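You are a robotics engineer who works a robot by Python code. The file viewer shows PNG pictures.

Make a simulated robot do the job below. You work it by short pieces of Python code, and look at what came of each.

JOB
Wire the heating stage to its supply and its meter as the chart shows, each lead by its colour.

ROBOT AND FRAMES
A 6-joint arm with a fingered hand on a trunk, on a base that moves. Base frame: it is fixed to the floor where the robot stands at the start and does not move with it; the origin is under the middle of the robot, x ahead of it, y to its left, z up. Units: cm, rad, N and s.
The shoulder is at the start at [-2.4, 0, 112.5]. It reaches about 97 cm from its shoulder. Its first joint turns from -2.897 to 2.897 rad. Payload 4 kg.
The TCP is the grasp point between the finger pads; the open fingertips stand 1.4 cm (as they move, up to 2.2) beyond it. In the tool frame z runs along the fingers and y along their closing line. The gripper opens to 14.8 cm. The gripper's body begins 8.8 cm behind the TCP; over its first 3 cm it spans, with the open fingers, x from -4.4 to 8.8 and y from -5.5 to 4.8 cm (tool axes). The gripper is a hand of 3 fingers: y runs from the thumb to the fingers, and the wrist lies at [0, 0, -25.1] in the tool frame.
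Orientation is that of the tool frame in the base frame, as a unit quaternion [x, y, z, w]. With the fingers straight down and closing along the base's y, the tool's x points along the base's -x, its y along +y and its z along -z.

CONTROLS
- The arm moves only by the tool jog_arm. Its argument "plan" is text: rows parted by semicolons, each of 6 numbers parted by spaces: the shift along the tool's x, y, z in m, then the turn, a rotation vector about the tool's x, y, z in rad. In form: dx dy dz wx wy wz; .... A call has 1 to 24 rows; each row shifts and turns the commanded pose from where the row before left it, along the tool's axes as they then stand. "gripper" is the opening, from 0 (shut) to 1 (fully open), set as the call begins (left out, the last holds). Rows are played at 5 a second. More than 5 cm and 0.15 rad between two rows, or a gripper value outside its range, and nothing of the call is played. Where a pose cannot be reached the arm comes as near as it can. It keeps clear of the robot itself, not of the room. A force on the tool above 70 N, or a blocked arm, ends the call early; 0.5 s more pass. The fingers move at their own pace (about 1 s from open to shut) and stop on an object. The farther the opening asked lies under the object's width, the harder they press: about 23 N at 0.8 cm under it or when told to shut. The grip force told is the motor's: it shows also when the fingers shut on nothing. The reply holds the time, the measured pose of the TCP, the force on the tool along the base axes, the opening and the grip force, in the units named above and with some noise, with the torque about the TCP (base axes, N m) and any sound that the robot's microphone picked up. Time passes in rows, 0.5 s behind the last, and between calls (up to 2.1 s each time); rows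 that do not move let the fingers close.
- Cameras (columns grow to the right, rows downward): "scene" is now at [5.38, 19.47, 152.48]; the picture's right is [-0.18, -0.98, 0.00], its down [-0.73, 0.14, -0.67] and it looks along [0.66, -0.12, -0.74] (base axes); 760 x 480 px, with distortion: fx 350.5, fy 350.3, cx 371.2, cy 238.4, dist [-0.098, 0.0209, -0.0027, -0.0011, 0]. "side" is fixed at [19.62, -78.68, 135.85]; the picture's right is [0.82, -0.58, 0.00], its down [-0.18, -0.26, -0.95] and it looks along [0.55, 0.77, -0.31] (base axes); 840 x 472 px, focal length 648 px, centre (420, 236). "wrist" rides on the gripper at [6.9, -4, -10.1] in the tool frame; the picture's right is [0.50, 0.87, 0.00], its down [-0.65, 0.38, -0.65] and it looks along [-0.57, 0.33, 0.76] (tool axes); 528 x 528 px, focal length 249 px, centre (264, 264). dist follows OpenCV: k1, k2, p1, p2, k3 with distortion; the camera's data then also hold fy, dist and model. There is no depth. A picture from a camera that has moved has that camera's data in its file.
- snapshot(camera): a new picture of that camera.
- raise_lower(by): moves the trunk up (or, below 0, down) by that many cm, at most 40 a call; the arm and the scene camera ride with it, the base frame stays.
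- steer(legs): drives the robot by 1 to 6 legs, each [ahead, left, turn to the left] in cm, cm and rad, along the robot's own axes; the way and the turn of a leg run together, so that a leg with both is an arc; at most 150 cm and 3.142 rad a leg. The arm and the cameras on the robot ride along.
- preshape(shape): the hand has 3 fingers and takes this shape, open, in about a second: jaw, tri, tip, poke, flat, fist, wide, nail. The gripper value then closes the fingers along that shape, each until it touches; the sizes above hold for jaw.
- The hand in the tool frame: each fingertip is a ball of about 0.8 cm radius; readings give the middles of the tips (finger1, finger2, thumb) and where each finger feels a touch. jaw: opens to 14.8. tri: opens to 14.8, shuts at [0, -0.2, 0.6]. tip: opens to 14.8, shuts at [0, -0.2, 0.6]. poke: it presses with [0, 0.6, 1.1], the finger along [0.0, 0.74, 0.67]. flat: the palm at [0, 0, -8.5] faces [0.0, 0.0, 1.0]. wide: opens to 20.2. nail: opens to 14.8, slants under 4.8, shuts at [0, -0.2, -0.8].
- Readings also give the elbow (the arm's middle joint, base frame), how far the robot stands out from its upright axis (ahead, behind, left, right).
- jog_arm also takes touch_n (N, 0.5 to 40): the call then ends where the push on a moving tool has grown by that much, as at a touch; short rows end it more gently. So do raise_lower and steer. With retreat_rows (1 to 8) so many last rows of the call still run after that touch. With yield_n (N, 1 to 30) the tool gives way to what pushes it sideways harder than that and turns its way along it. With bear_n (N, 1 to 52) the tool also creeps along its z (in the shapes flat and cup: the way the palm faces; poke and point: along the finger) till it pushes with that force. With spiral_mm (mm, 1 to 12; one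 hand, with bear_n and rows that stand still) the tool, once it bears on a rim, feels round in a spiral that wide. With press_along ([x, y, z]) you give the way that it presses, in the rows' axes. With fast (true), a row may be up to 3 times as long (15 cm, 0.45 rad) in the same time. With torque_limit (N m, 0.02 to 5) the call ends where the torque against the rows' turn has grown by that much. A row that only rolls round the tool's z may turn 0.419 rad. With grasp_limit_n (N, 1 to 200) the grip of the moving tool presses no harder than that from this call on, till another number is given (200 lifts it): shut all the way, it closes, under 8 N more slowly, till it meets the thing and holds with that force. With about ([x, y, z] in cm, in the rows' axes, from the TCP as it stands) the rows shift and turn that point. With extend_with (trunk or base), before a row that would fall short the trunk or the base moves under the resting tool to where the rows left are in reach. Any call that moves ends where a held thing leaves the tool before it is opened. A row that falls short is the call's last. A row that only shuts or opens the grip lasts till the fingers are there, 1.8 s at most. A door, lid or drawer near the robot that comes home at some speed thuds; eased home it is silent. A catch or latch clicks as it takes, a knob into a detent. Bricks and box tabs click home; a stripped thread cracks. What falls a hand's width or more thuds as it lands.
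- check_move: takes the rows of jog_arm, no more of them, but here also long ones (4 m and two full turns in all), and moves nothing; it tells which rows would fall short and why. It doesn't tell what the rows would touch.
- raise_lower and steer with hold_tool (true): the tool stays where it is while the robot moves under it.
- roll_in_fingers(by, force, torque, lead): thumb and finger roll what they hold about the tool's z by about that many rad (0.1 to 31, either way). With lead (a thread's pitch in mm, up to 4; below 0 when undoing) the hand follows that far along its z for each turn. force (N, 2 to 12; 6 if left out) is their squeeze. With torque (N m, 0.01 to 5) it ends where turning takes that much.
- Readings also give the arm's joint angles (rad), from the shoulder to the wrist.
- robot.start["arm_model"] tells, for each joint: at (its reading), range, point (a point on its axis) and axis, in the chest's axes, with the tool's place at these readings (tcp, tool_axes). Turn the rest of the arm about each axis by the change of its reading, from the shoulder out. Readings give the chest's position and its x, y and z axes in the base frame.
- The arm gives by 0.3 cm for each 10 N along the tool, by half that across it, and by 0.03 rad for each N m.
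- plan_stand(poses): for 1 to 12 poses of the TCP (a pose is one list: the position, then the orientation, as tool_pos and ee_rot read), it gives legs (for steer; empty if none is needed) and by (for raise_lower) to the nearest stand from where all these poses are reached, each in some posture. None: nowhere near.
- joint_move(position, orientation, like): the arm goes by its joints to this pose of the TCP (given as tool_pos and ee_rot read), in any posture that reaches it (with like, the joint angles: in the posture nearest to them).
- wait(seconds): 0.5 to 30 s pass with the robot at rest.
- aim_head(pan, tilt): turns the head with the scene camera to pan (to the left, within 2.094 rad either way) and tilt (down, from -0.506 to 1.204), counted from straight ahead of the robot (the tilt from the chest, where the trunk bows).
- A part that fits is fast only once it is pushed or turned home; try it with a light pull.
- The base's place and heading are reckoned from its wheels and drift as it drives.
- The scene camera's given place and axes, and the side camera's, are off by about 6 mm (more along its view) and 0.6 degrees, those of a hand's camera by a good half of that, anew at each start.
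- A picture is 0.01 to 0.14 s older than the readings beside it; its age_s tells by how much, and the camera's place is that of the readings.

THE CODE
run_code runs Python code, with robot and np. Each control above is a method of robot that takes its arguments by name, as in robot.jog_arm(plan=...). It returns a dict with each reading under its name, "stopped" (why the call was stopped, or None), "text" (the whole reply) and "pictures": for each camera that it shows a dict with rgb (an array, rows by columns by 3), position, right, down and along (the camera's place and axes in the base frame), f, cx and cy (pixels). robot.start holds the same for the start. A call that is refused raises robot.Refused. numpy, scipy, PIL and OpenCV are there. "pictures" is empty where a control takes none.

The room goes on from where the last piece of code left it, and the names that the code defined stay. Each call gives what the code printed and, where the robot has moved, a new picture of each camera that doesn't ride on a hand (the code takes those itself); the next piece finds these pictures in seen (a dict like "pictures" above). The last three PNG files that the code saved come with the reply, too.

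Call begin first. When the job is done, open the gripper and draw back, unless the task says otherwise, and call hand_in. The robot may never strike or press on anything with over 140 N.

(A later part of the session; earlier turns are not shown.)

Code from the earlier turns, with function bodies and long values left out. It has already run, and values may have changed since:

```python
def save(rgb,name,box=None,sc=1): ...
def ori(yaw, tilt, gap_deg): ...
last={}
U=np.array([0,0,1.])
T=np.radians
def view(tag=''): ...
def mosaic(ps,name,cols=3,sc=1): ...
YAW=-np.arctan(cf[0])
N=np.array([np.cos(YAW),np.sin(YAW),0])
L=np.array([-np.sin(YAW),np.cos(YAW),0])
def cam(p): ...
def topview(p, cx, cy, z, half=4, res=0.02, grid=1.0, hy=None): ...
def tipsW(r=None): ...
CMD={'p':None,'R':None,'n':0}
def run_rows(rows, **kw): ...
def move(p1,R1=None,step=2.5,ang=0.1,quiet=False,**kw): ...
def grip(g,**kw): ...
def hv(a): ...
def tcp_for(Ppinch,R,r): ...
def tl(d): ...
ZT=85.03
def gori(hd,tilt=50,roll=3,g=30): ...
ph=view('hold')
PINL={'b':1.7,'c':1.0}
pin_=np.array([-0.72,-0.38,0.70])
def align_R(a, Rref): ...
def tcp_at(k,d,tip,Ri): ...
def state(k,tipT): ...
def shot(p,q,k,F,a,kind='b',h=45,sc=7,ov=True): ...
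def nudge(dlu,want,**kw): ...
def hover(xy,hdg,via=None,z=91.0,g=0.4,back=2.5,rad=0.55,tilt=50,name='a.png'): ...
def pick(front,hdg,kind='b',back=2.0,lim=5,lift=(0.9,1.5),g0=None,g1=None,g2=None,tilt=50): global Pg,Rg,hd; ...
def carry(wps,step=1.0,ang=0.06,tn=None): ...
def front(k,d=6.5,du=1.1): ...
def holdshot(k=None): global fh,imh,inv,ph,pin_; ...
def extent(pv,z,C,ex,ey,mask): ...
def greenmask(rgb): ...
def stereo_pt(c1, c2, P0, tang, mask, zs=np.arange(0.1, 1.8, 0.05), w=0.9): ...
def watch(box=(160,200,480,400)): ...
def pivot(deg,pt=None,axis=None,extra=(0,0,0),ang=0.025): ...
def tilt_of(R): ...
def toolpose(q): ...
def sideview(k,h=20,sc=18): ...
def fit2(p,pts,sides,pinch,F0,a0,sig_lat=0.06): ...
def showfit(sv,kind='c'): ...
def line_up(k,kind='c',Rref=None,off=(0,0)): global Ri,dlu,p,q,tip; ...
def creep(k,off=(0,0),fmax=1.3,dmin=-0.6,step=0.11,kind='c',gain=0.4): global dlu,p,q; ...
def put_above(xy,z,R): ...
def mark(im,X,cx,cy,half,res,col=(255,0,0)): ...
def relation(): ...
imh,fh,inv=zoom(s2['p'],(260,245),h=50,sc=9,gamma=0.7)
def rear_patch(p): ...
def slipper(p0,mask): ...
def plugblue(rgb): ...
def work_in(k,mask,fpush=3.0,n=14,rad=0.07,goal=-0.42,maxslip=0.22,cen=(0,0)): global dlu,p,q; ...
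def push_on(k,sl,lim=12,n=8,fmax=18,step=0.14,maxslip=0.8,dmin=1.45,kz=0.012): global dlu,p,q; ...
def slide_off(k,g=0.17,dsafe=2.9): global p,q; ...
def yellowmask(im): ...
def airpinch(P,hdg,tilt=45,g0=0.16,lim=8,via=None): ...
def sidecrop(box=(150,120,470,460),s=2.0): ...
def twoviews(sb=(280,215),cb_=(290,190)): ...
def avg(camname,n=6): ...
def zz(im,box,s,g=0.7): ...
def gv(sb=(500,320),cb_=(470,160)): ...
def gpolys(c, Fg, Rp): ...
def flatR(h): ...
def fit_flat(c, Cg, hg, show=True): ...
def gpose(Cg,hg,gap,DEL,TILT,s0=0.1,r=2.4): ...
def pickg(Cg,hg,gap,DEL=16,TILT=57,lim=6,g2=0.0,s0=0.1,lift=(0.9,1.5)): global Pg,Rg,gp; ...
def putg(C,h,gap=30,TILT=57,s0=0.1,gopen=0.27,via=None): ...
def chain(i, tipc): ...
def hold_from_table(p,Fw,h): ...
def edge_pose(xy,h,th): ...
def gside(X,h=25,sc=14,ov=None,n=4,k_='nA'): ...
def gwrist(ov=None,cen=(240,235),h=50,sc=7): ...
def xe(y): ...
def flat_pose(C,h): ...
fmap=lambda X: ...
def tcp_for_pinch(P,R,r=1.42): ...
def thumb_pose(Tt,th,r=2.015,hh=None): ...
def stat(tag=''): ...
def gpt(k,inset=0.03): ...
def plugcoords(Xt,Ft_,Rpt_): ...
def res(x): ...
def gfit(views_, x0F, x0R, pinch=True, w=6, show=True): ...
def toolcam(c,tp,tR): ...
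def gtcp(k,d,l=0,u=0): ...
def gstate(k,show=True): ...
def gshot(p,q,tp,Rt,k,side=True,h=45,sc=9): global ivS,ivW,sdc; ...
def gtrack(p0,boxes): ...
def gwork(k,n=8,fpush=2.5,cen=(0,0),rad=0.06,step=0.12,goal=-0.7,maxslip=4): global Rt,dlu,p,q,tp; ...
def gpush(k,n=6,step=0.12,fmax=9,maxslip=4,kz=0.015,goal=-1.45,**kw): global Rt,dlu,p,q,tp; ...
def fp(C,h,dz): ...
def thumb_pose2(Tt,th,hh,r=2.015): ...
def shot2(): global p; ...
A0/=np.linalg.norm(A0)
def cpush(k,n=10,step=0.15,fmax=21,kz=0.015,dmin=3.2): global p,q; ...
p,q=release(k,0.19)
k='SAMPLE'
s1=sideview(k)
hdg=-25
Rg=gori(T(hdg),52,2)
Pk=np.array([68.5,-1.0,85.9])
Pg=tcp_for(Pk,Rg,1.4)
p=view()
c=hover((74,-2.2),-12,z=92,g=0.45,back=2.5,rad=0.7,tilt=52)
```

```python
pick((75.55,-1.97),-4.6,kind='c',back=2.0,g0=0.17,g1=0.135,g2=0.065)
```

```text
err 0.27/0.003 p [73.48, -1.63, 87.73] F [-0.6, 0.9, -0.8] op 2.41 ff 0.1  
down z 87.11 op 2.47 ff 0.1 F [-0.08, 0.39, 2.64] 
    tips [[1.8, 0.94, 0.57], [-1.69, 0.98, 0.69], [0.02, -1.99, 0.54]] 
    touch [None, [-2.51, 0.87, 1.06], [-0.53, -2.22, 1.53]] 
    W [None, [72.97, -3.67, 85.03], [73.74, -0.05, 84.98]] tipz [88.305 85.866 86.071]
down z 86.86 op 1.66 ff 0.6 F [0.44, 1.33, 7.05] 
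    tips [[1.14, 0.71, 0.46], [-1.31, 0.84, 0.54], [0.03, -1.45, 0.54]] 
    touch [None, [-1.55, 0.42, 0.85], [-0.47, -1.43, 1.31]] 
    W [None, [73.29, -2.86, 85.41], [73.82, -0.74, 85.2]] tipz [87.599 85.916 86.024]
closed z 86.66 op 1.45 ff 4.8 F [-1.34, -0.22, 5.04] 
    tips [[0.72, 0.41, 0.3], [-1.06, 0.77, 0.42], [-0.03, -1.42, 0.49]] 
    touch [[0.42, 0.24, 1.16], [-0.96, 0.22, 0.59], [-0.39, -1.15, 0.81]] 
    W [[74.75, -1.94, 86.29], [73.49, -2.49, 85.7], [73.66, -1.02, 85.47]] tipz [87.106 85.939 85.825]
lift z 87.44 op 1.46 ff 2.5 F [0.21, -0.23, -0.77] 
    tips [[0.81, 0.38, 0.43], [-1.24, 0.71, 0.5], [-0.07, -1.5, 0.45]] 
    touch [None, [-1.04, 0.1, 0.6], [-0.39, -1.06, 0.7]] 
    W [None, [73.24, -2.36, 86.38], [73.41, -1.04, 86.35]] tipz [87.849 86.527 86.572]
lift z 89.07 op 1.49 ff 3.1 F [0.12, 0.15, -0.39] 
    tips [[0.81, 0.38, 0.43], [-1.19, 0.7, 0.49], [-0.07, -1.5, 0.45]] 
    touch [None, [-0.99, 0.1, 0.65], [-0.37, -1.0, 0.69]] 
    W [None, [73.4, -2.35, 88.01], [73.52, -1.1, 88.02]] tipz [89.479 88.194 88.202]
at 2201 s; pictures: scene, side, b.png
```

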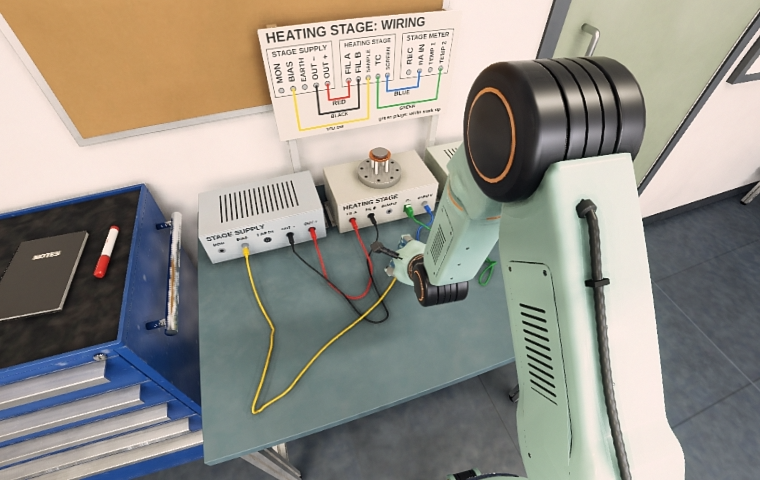

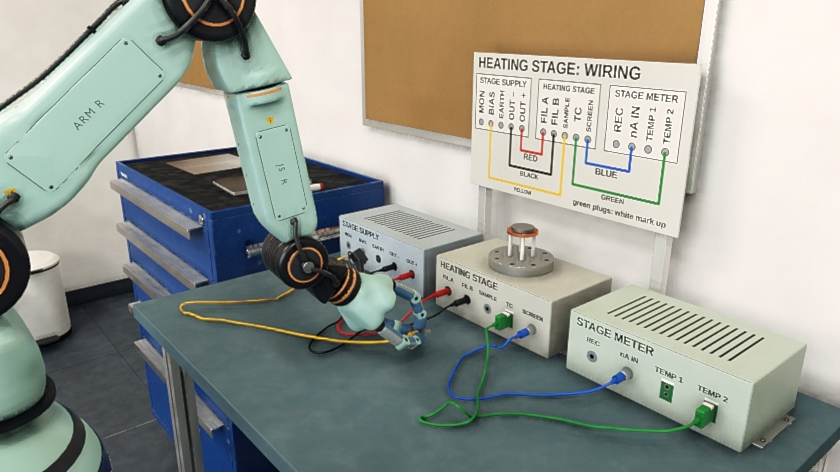

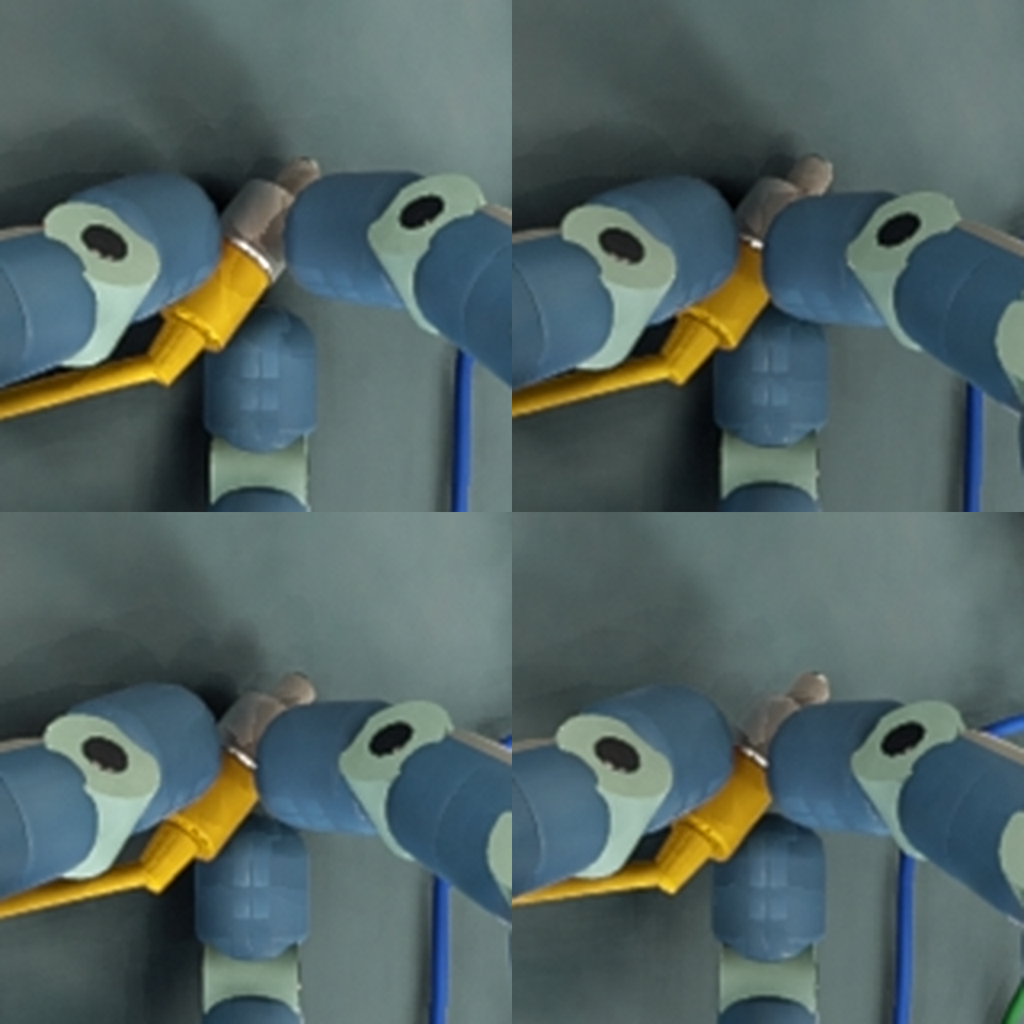

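```python
ok=carry([(front(k,10,1.0)+L*1.0,gori(T(-15),52,2))],step=0.7,ang=0.05)
holdshot()
s1=sideview(k);save(s1['raw'],'a.png')
```

```text
-> [78.043 -2.492 90.033] q [-0.049  0.605  2.126  0.382 -0.647  0.954] min|j6| 0.65 margin 0.33 jump 0.09 e 0.0000
err 0.16/0.005 p [78.05, -2.65, 90.03] F [-0.7, 0.1, 0.1] op 1.49 ff 3.1  {'touch': [None, [-1.04, 0.07, 0.67], [-0.38, -1.01, 0.65]]}
pinch [-0.675 -0.458  0.65 ] ff 3.0 [None, [-1.0, 0.14, 0.59], [-0.34, -1.01, 0.62]]
['SAMPLE'] [ 0.021  0.112 -0.074]
at 2205 s; pictures: scene, side, b.png, a.png
```

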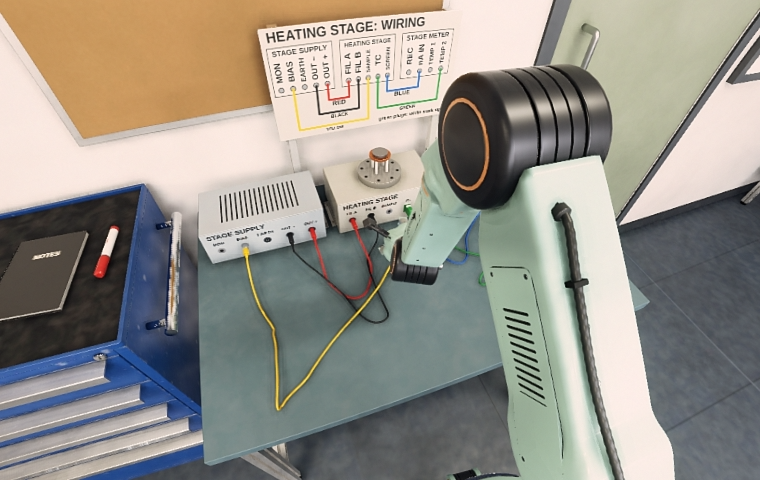

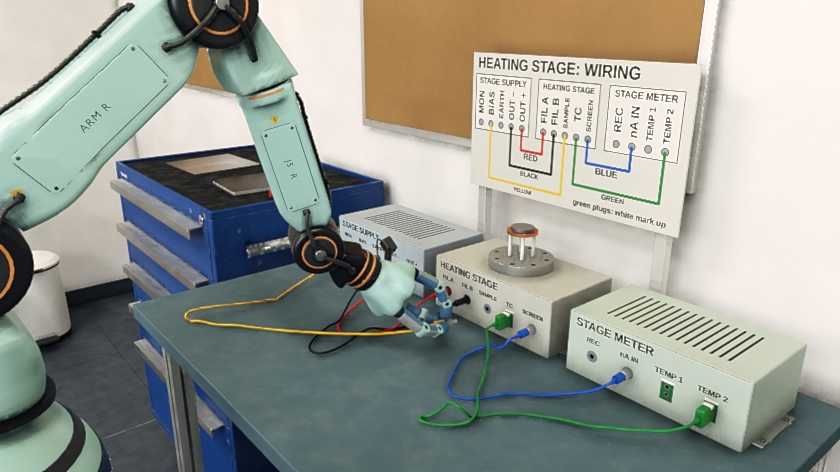

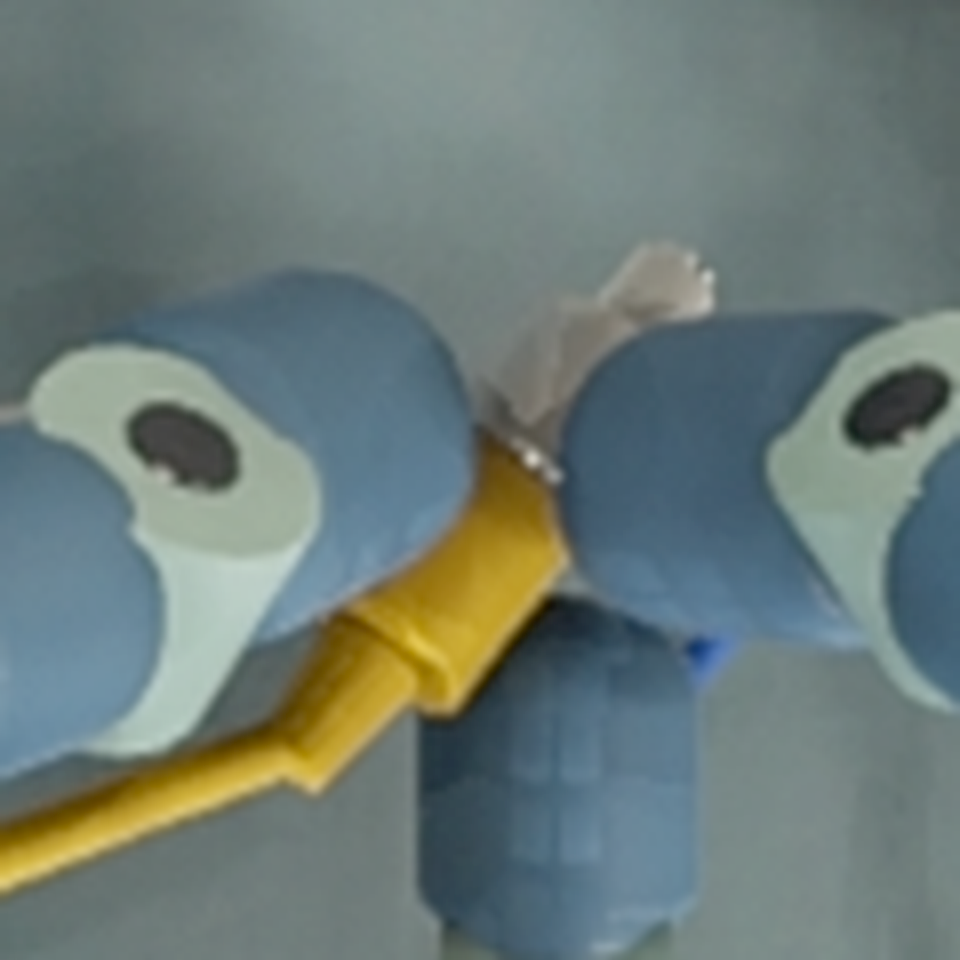

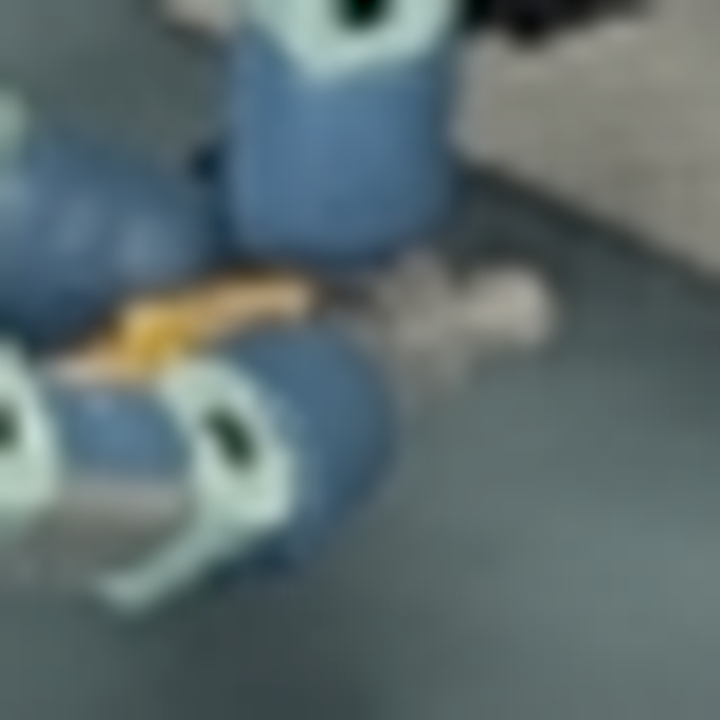

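```python
F,a=fit2(ph,[(0.85,inv((680,277))),(-3.0,inv((380,668))),(-3.9,inv((293,765)))],[(s1,[(0.6,(515,308)),(-0.2,(425,328))])],pin_,np.array([0.43,0.28,2.3]),A0)
showfit(s1);relation()
import shutil;shutil.copy('a.png','b.png')
line_up(k,Rref=ori(YAW,T(52),30))
im1,_=shot(p,q,k,F,a,'c',ov=False,sc=9);im2,_=shot(p,q,k,F,a,'c',sc=9)
mosaic([im1,im2],'a.png',2)
```

```text
fit F [0.447 0.23  2.317] a [0.556 0.306 0.773] dev deg [-0.867  0.222] alpha 39.4 res [-0.2  0.3 -0.8 -0.8  0.6  0.2 -0.6 -0.2  0.   0.6 -1.  -0.3 -0.1  0. ]
s -1.21 up 1.50 lat -0.07
s -2.18 up 0.11 lat 1.22
s -2.26 up 0.17 lat -1.27
  -> [81.497 -3.232 90.114] q [ 0.099  0.632  2.009 -0.265 -0.526  1.186] min|j6| 0.53 margin 0.46 jump 0.12 e 0.0000
  -> [83.392 -3.091 90.114] q [ 0.092  0.656  1.943 -0.273 -0.485  1.202] min|j6| 0.48 margin 0.59 jump 0.03 e 0.0000
err 0.18/0.006 p [81.37, -3.15, 90.01] F [0.6, -0.2, -0.3] op 1.43 ff 3.7  {'touch': [None, [-0.98, 0.11, 0.65], [-0.46, -0.99, 0.78]]}
err 0.27/0.005 p [83.65, -3.16, 90.08] F [-0.1, 0.1, -1.2] op 1.43 ff 2.9  {'touch': [None, [-0.99, 0.05, 0.61], [-0.48, -1.12, 0.72]]}
tip d,l,u [ 1.428  0.065 -0.076] socks ['SAMPLE'] F [-0.06, 0.03, 0.21] ff 2.9 touch [None, [-0.97, 0.28, 0.67], [-0.37, -0.99, 0.69]]
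tip d,l,u [0.851 0.025 0.071] socks ['SAMPLE'] F [-0.12, 0.19, -0.22] ff 3.0 touch [None, [-1.05, 0.27, 0.7], [-0.45, -0.92, 0.71]]
tip d,l,u [ 0.263 -0.002 -0.09 ] socks [] F [0.37, -0.24, -0.18] ff 3.0 touch [None, [-0.99, 0.15, 0.55], [-0.37, -1.01, 0.69]]
at 2211 s; pictures: scene, side, b.png, a.png
```

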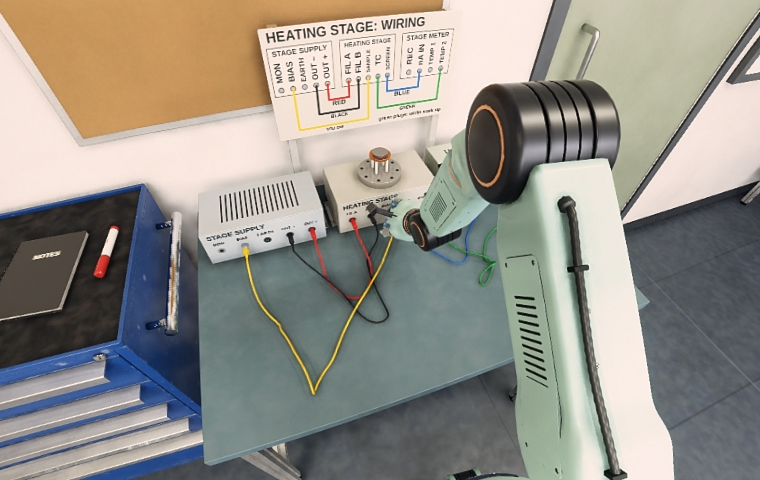

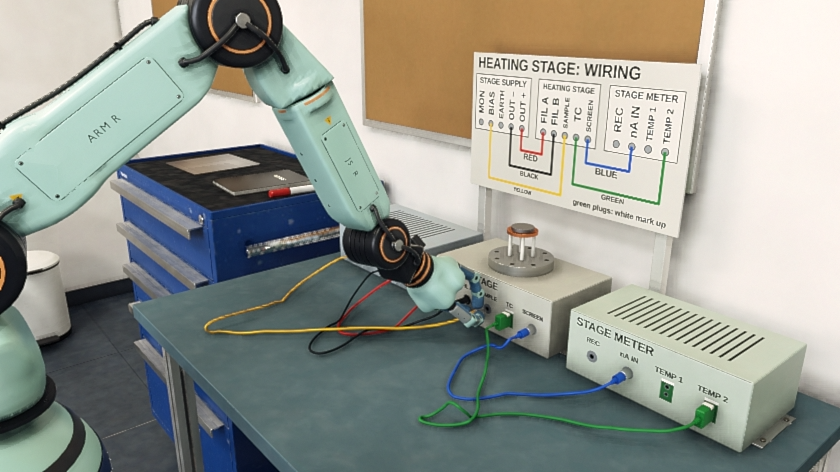

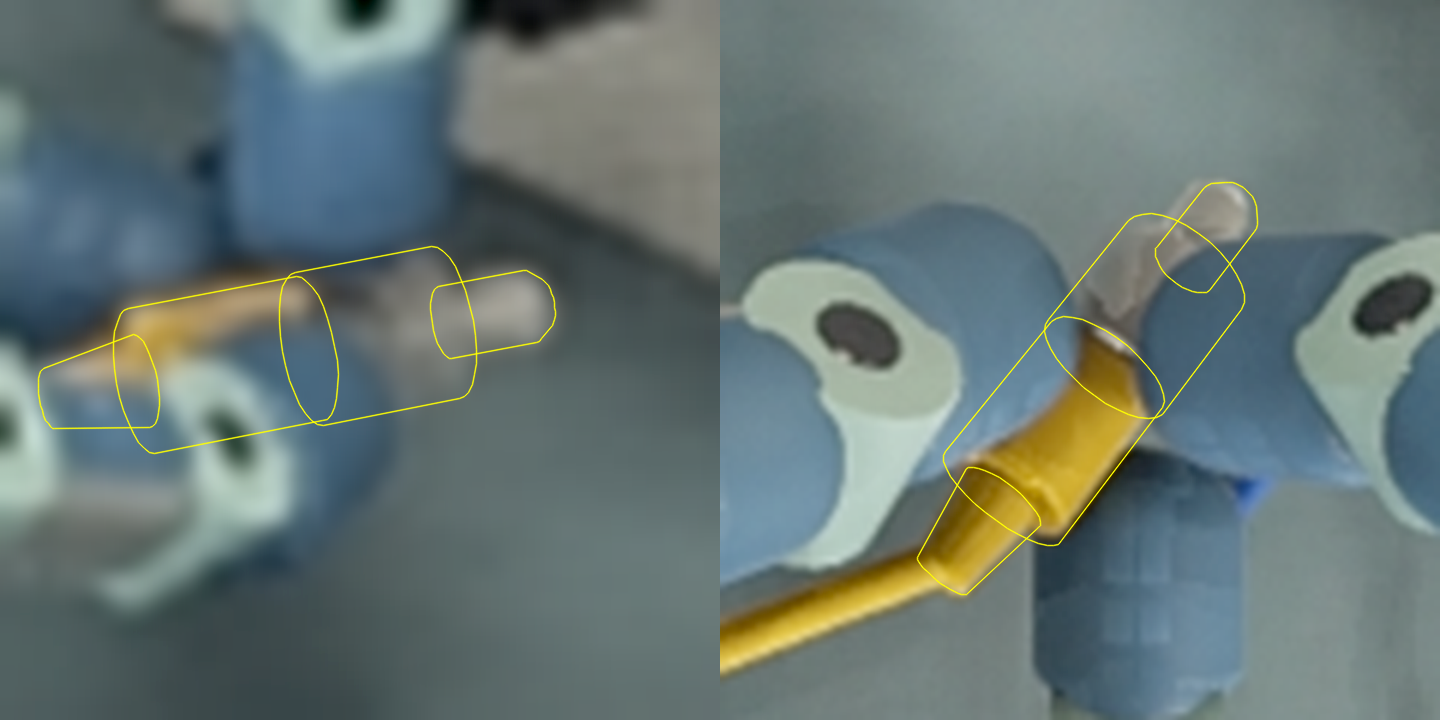

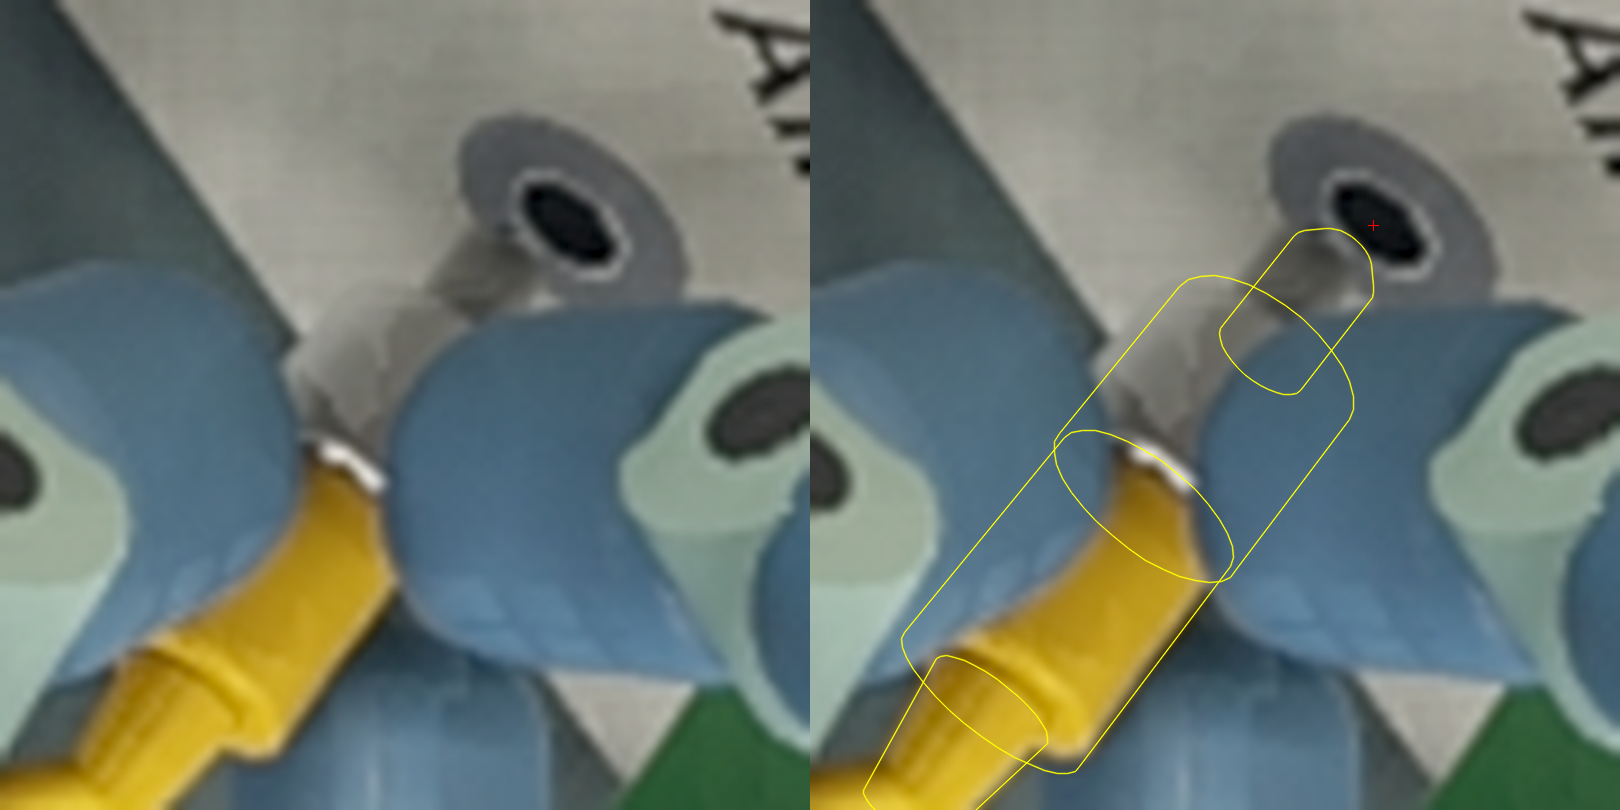

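```python
move(CMD['p']-N*1.2,step=0.4,quiet=True)
holdshot()
s1=sideview(k,h=20,sc=18);mosaic([s1['raw'],s1['im']],'a.png',2)
```

```text
pinch [-0.725 -0.457  0.625] ff 3.5 [None, [-1.03, 0.05, 0.62], [-0.39, -1.05, 0.63]]
['SAMPLE'] [-0.047  0.05  -0.066]
at 2215 s; pictures: scene, side, b.png, a.png
```

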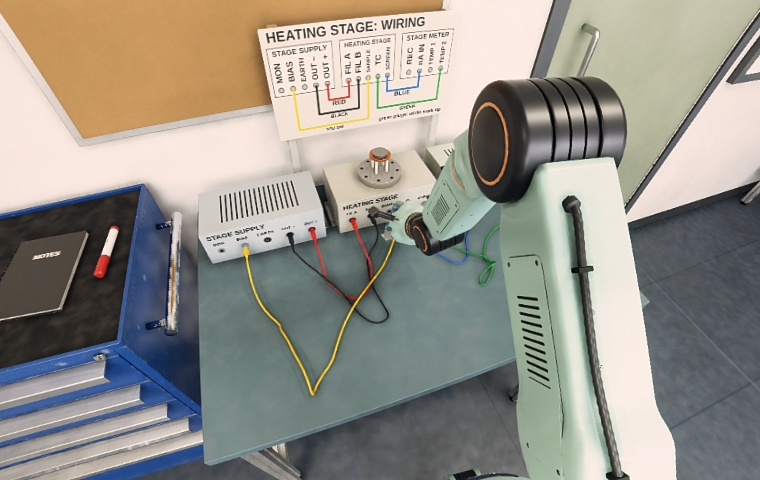

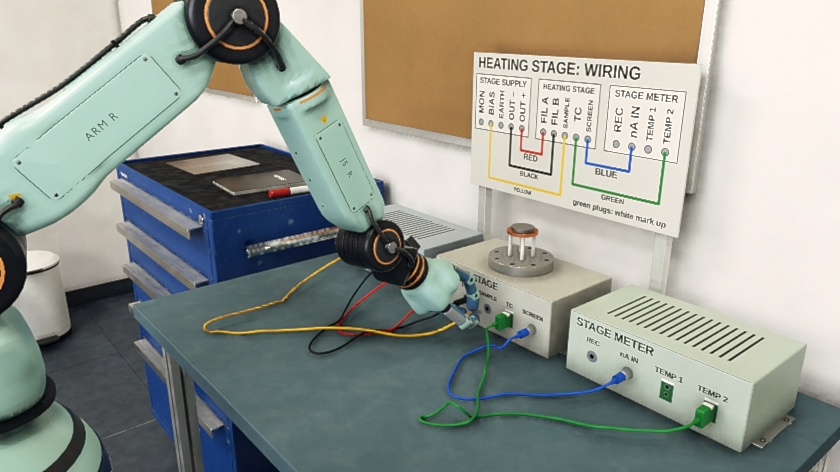

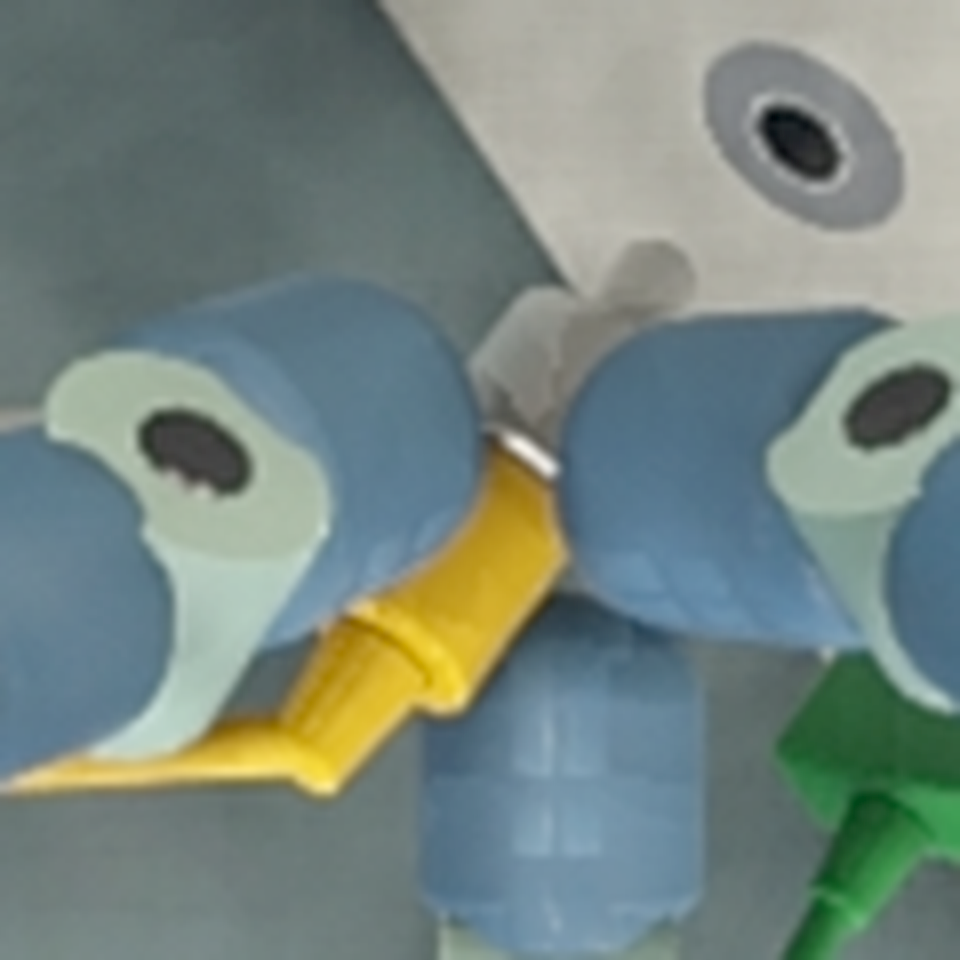

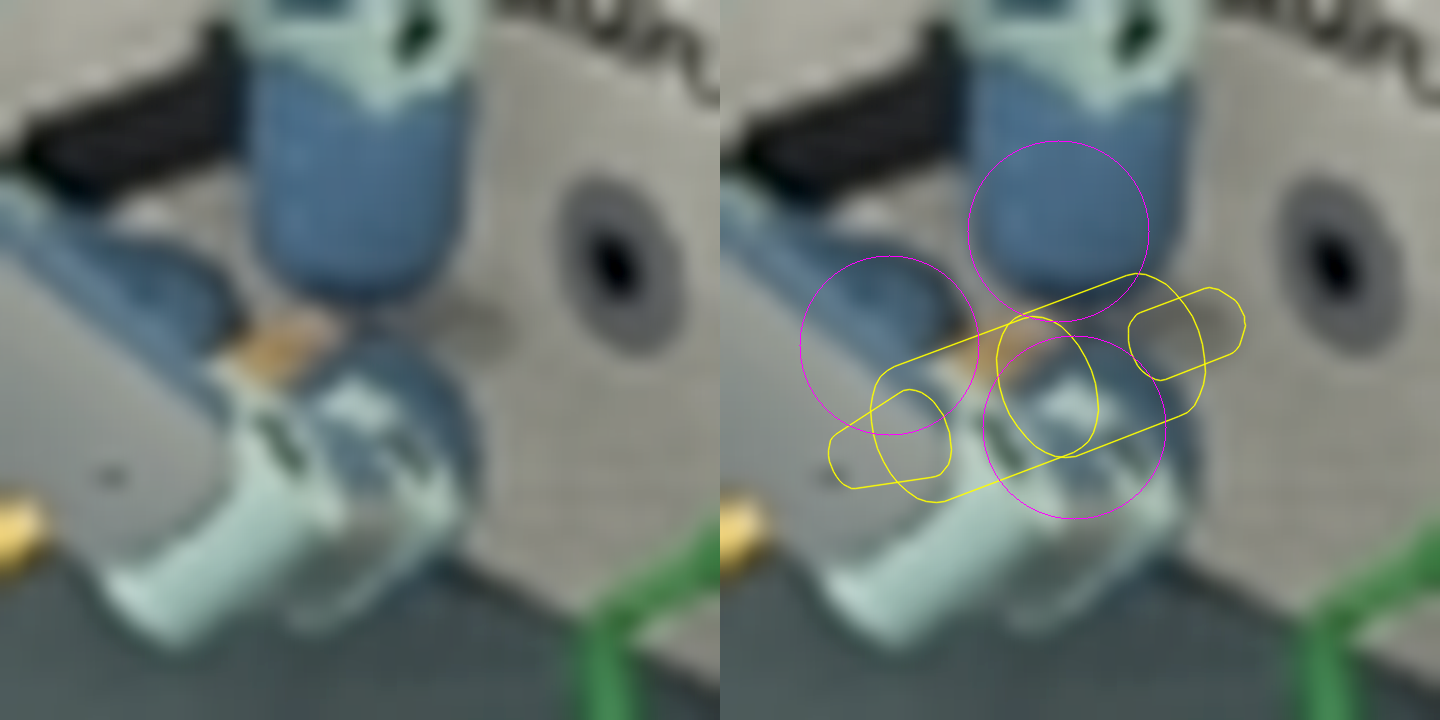

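```python
F,a=fit2(ph,[(0.85,inv((662,272))),(-3.0,inv((388,668))),(-3.9,inv((305,768)))],[(s1,[(0.6,(474,331))])],pin_,F,a)
relation()
tip=F+a*PINL['c'];Ri=align_R(a,CMD['R'])
move(tcp_at(k,1.2,tip,Ri),Ri,step=0.3,ang=0.03,quiet=True)
p,q,dlu=state(k,tip);nudge(dlu,[0.7,0,0])
p,q,dlu=state(k,tip);nudge(dlu,[0.4,0,0])
p,q,dlu=state(k,tip)
im1,_=shot(p,q,k,F,a,'c',ov=False,sc=9);im2,_=shot(p,q,k,F,a,'c',sc=9)
mosaic([im1,im2],'a.png',2)
```

```text
fit F [0.445 0.143 2.326] a [0.526 0.27  0.807] dev deg [-0.908  3.152] alpha 36.2 res [ 0.4 -0.1 -1.  -0.6  0.7  0.6 -0.3 -0.2  0.1  0.4 -0.1  0.1]
s -1.27 up 1.47 lat -0.01
s -2.20 up 0.18 lat 1.25
s -2.20 up 0.13 lat -1.19
tip d,l,u [ 1.181  0.049 -0.079] socks ['SAMPLE'] F [-0.27, 0.1, 0.23] ff 3.1 touch [None, [-0.91, 0.1, 0.62], [-0.43, -0.98, 0.71]]
tip d,l,u [ 0.738  0.03  -0.076] socks ['SAMPLE'] F [-0.19, -0.11, -0.28] ff 3.1 touch [None, [-0.96, 0.14, 0.59], [-0.36, -1.03, 0.67]]
tip d,l,u [ 0.325 -0.062  0.003] socks [] F [-0.24, 0.21, -0.49] ff 3.3 touch [None, [-0.95, 0.11, 0.54], [-0.41, -1.0, 0.68]]
at 2219 s; pictures: scene, side, a.png
```

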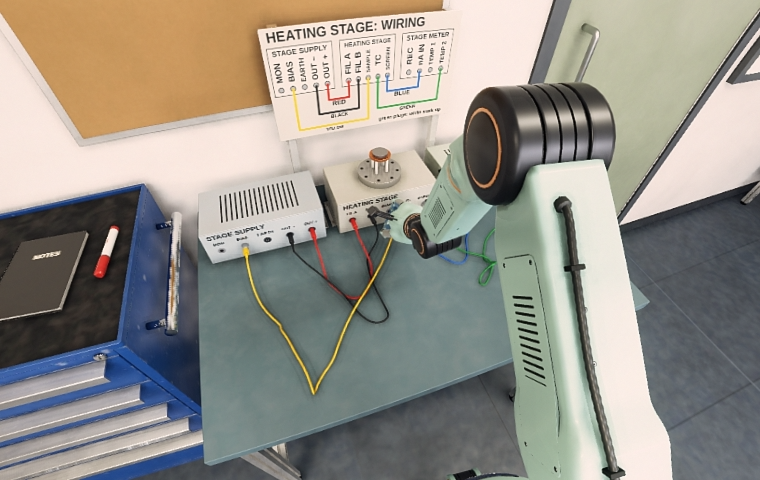

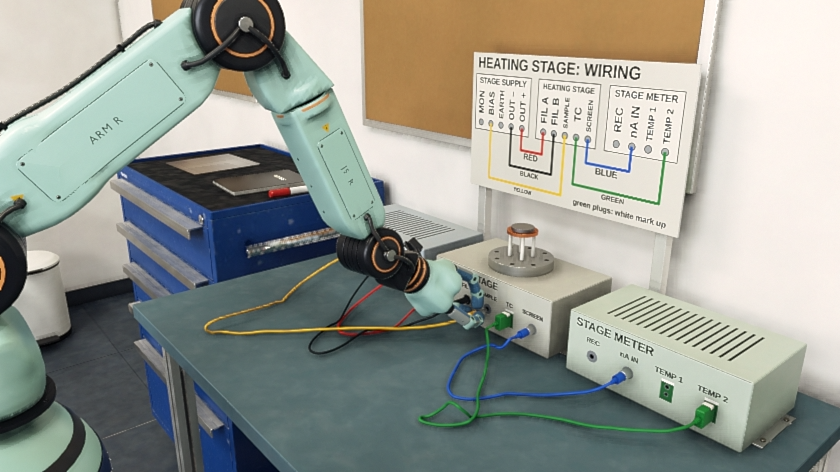

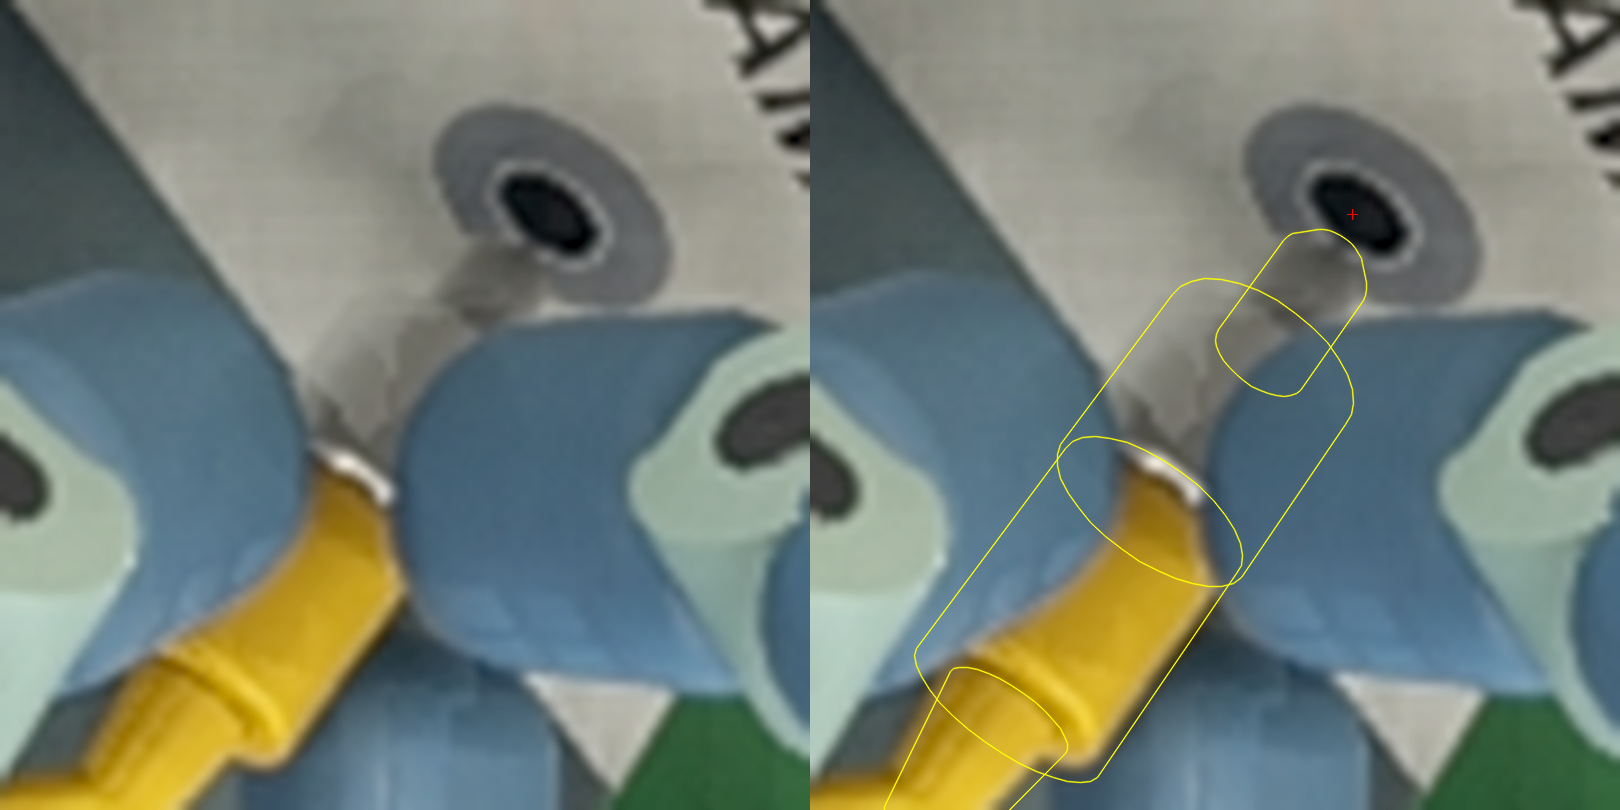

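```python
sl=slipper(p,yellowmask)
work_in(k,yellowmask,fpush=2.8,n=8,cen=(-0.05,0.02))
```

```text
d,l,u [ 0.283 -0.007 -0.078] slip [-0.    0.02] depth 0.29 F [ 0.1  0.3 -0.2] ff 2.6 
  d,l,u [0.065 0.053 0.209] slip [0.05 0.06] depth 0.01 F [ 0.1  0.1 -0.1] ff 3.3 
  d,l,u [ 0.14  -0.138 -0.084] slip [0.03 0.03] depth 0.11 F [-0.2  0.1 -0.2] ff 3.1 
  d,l,u [0.054 0.03  0.036] slip [0.02 0.02] depth 0.04 F [-0.4 -0.2 -0.3] ff 2.3 
  d,l,u [-0.051 -0.061  0.06 ] slip [-0.    0.02] depth -0.05 F [-1.2  0.   0.2] ff 3.5 
  d,l,u [-0.052 -0.051  0.06 ] slip [-0.    0.02] depth -0.05 F [-1.1 -0.2 -0. ] ff 3.1 
  d,l,u [-0.135 -0.074  0.049] slip [-0.06 -0.01] depth -0.07 F [-1.6  0.1  0.1] ff 3.0 
  d,l,u [-0.146 -0.075  0.05 ] slip [-0.06 -0.01] depth -0.09 F [-1.2  0.5  0.1] ff 2.9
at 2226 s; pictures: scene, side, a.png
```

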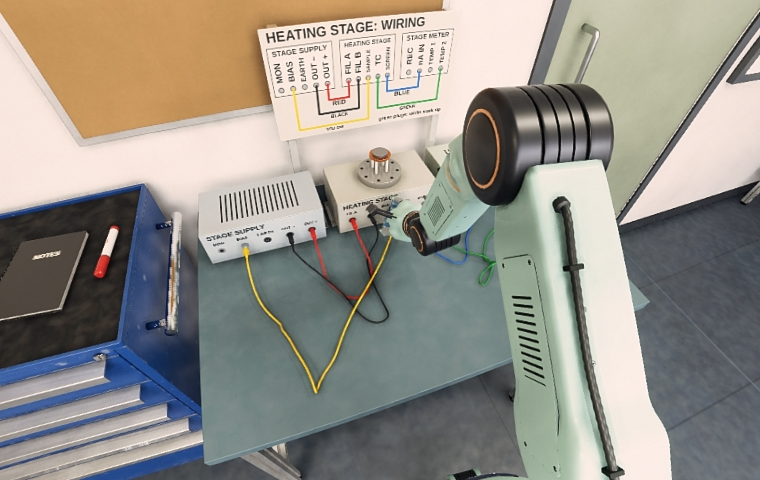

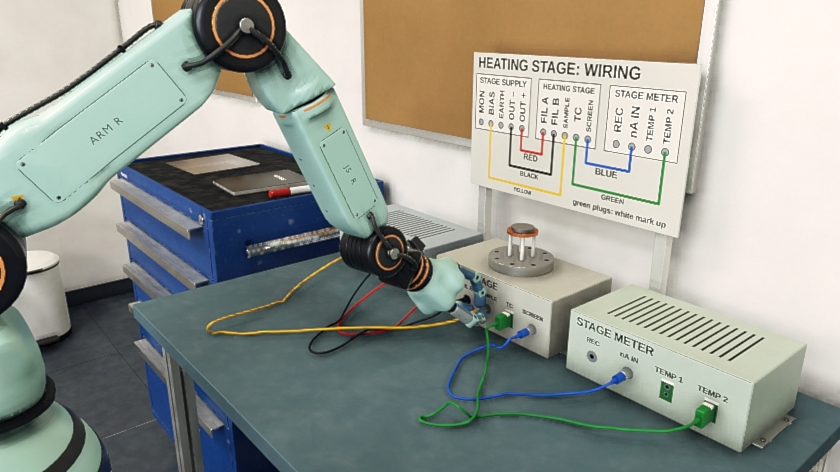

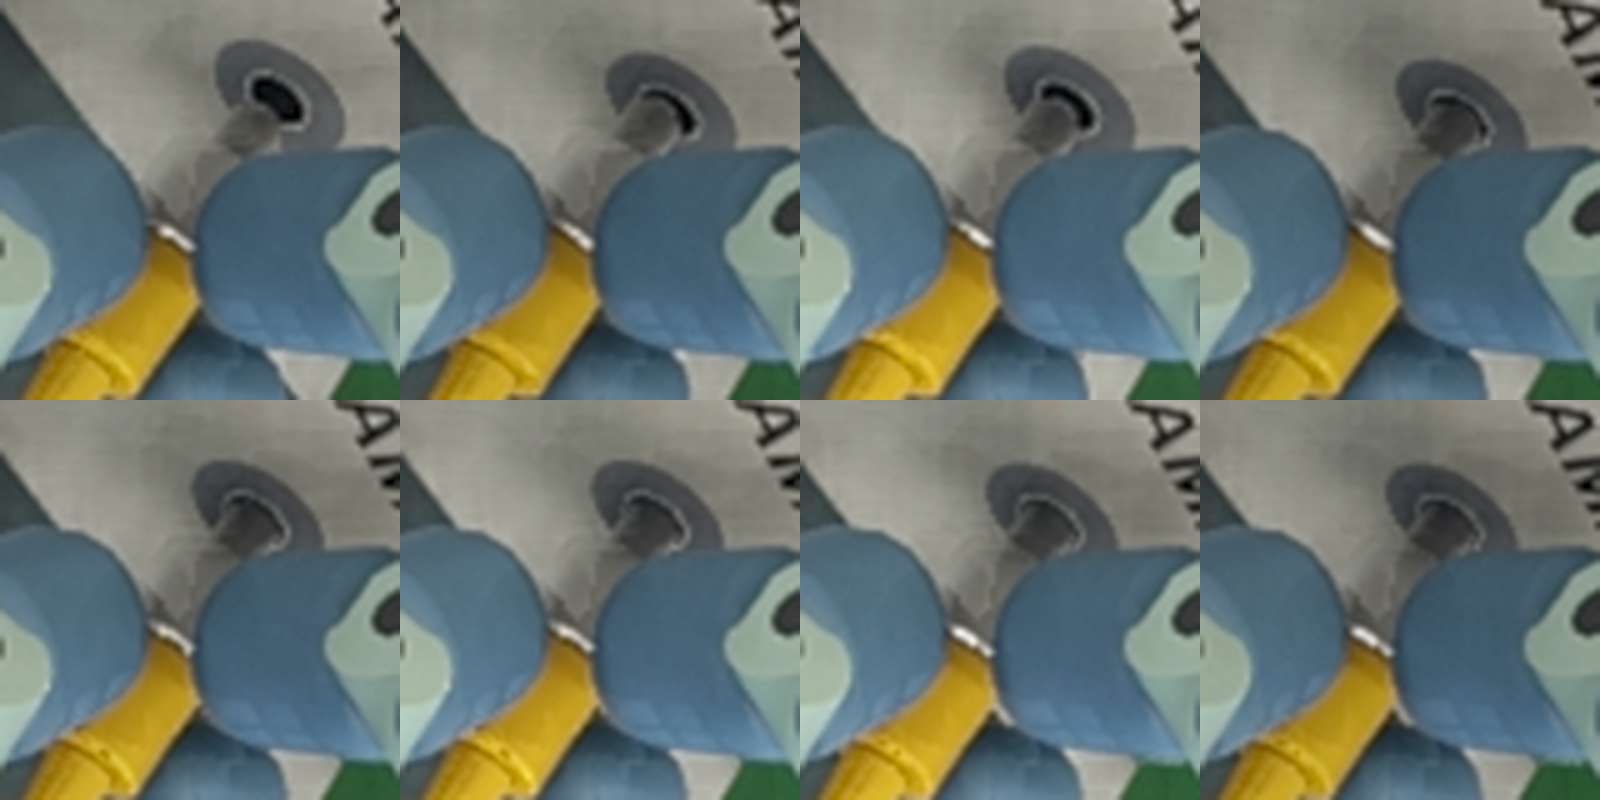

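```python
grip(0.001,grasp_limit_n=9)
sn=push_on(k,sl,lim=10,n=6,maxslip=0.45);print(sn)
```

```text
grip p [85.12, -3.13, 90.14] F [-1.5, 0.4, -0.7] op 1.42 ff 3.7  {'mean force': [-1.93, 0.0, -0.29], 'touch': [None, [-0.95, 0.08, 0.57], [-0.34, -1.01, 0.61]]}
   tips [[0.74, 0.45, 0.33], [-1.18, 0.66, 0.55], [-0.04, -1.44, 0.45]]
  d,l,u [-0.244 -0.176  0.069] TCP d 2.90 slip [-0.08 -0.01] F [-3.1  0.4  0. ] ff 8.0  [None, [-1.15, 0.12, 0.72], [-0.38, -1.01, 0.54]]
  d,l,u [-0.327 -0.084  0.12 ] TCP d 2.82 slip [-0.14 -0.02] F [-3.4  0.3  0.6] ff 10.3  [[0.0, -0.09, 0.92], [-0.91, 0.11, 0.55], [-0.36, -0.91, 0.68]]
  d,l,u [-0.483 -0.057  0.168] TCP d 2.66 slip [-0.18 -0.03] F [-4.4 -0.1  0.8] ff 10.0  [[-0.09, -0.09, 0.78], [-0.84, 0.1, 0.55], [-0.37, -0.94, 0.64]]
  d,l,u [-0.525 -0.035  0.153] TCP d 2.62 slip [-0.2  -0.05] F [-4.4  0.2  0.1] ff 9.9  [[-0.08, -0.02, 0.67], [-0.91, 0.14, 0.62], [-0.47, -0.94, 0.6]]
  d,l,u [-0.692 -0.176  0.146] TCP d 2.45 slip [-0.25 -0.07] F [-6.5  0.9  1.5] ff 9.4  [[-0.08, 0.04, 0.65], [-0.93, 0.02, 0.54], [-0.35, -0.85, 0.5]]
  d,l,u [-0.751 -0.084  0.147] TCP d 2.39 slip [-0.31 -0.06] F [-6.8  1.2  1.4] ff 9.9  [[-0.05, -0.02, 0.56], [-0.85, 0.14, 0.64], [-0.29, -0.93, 0.66]]
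False
at 2229 s; pictures: scene, side, a.png
```

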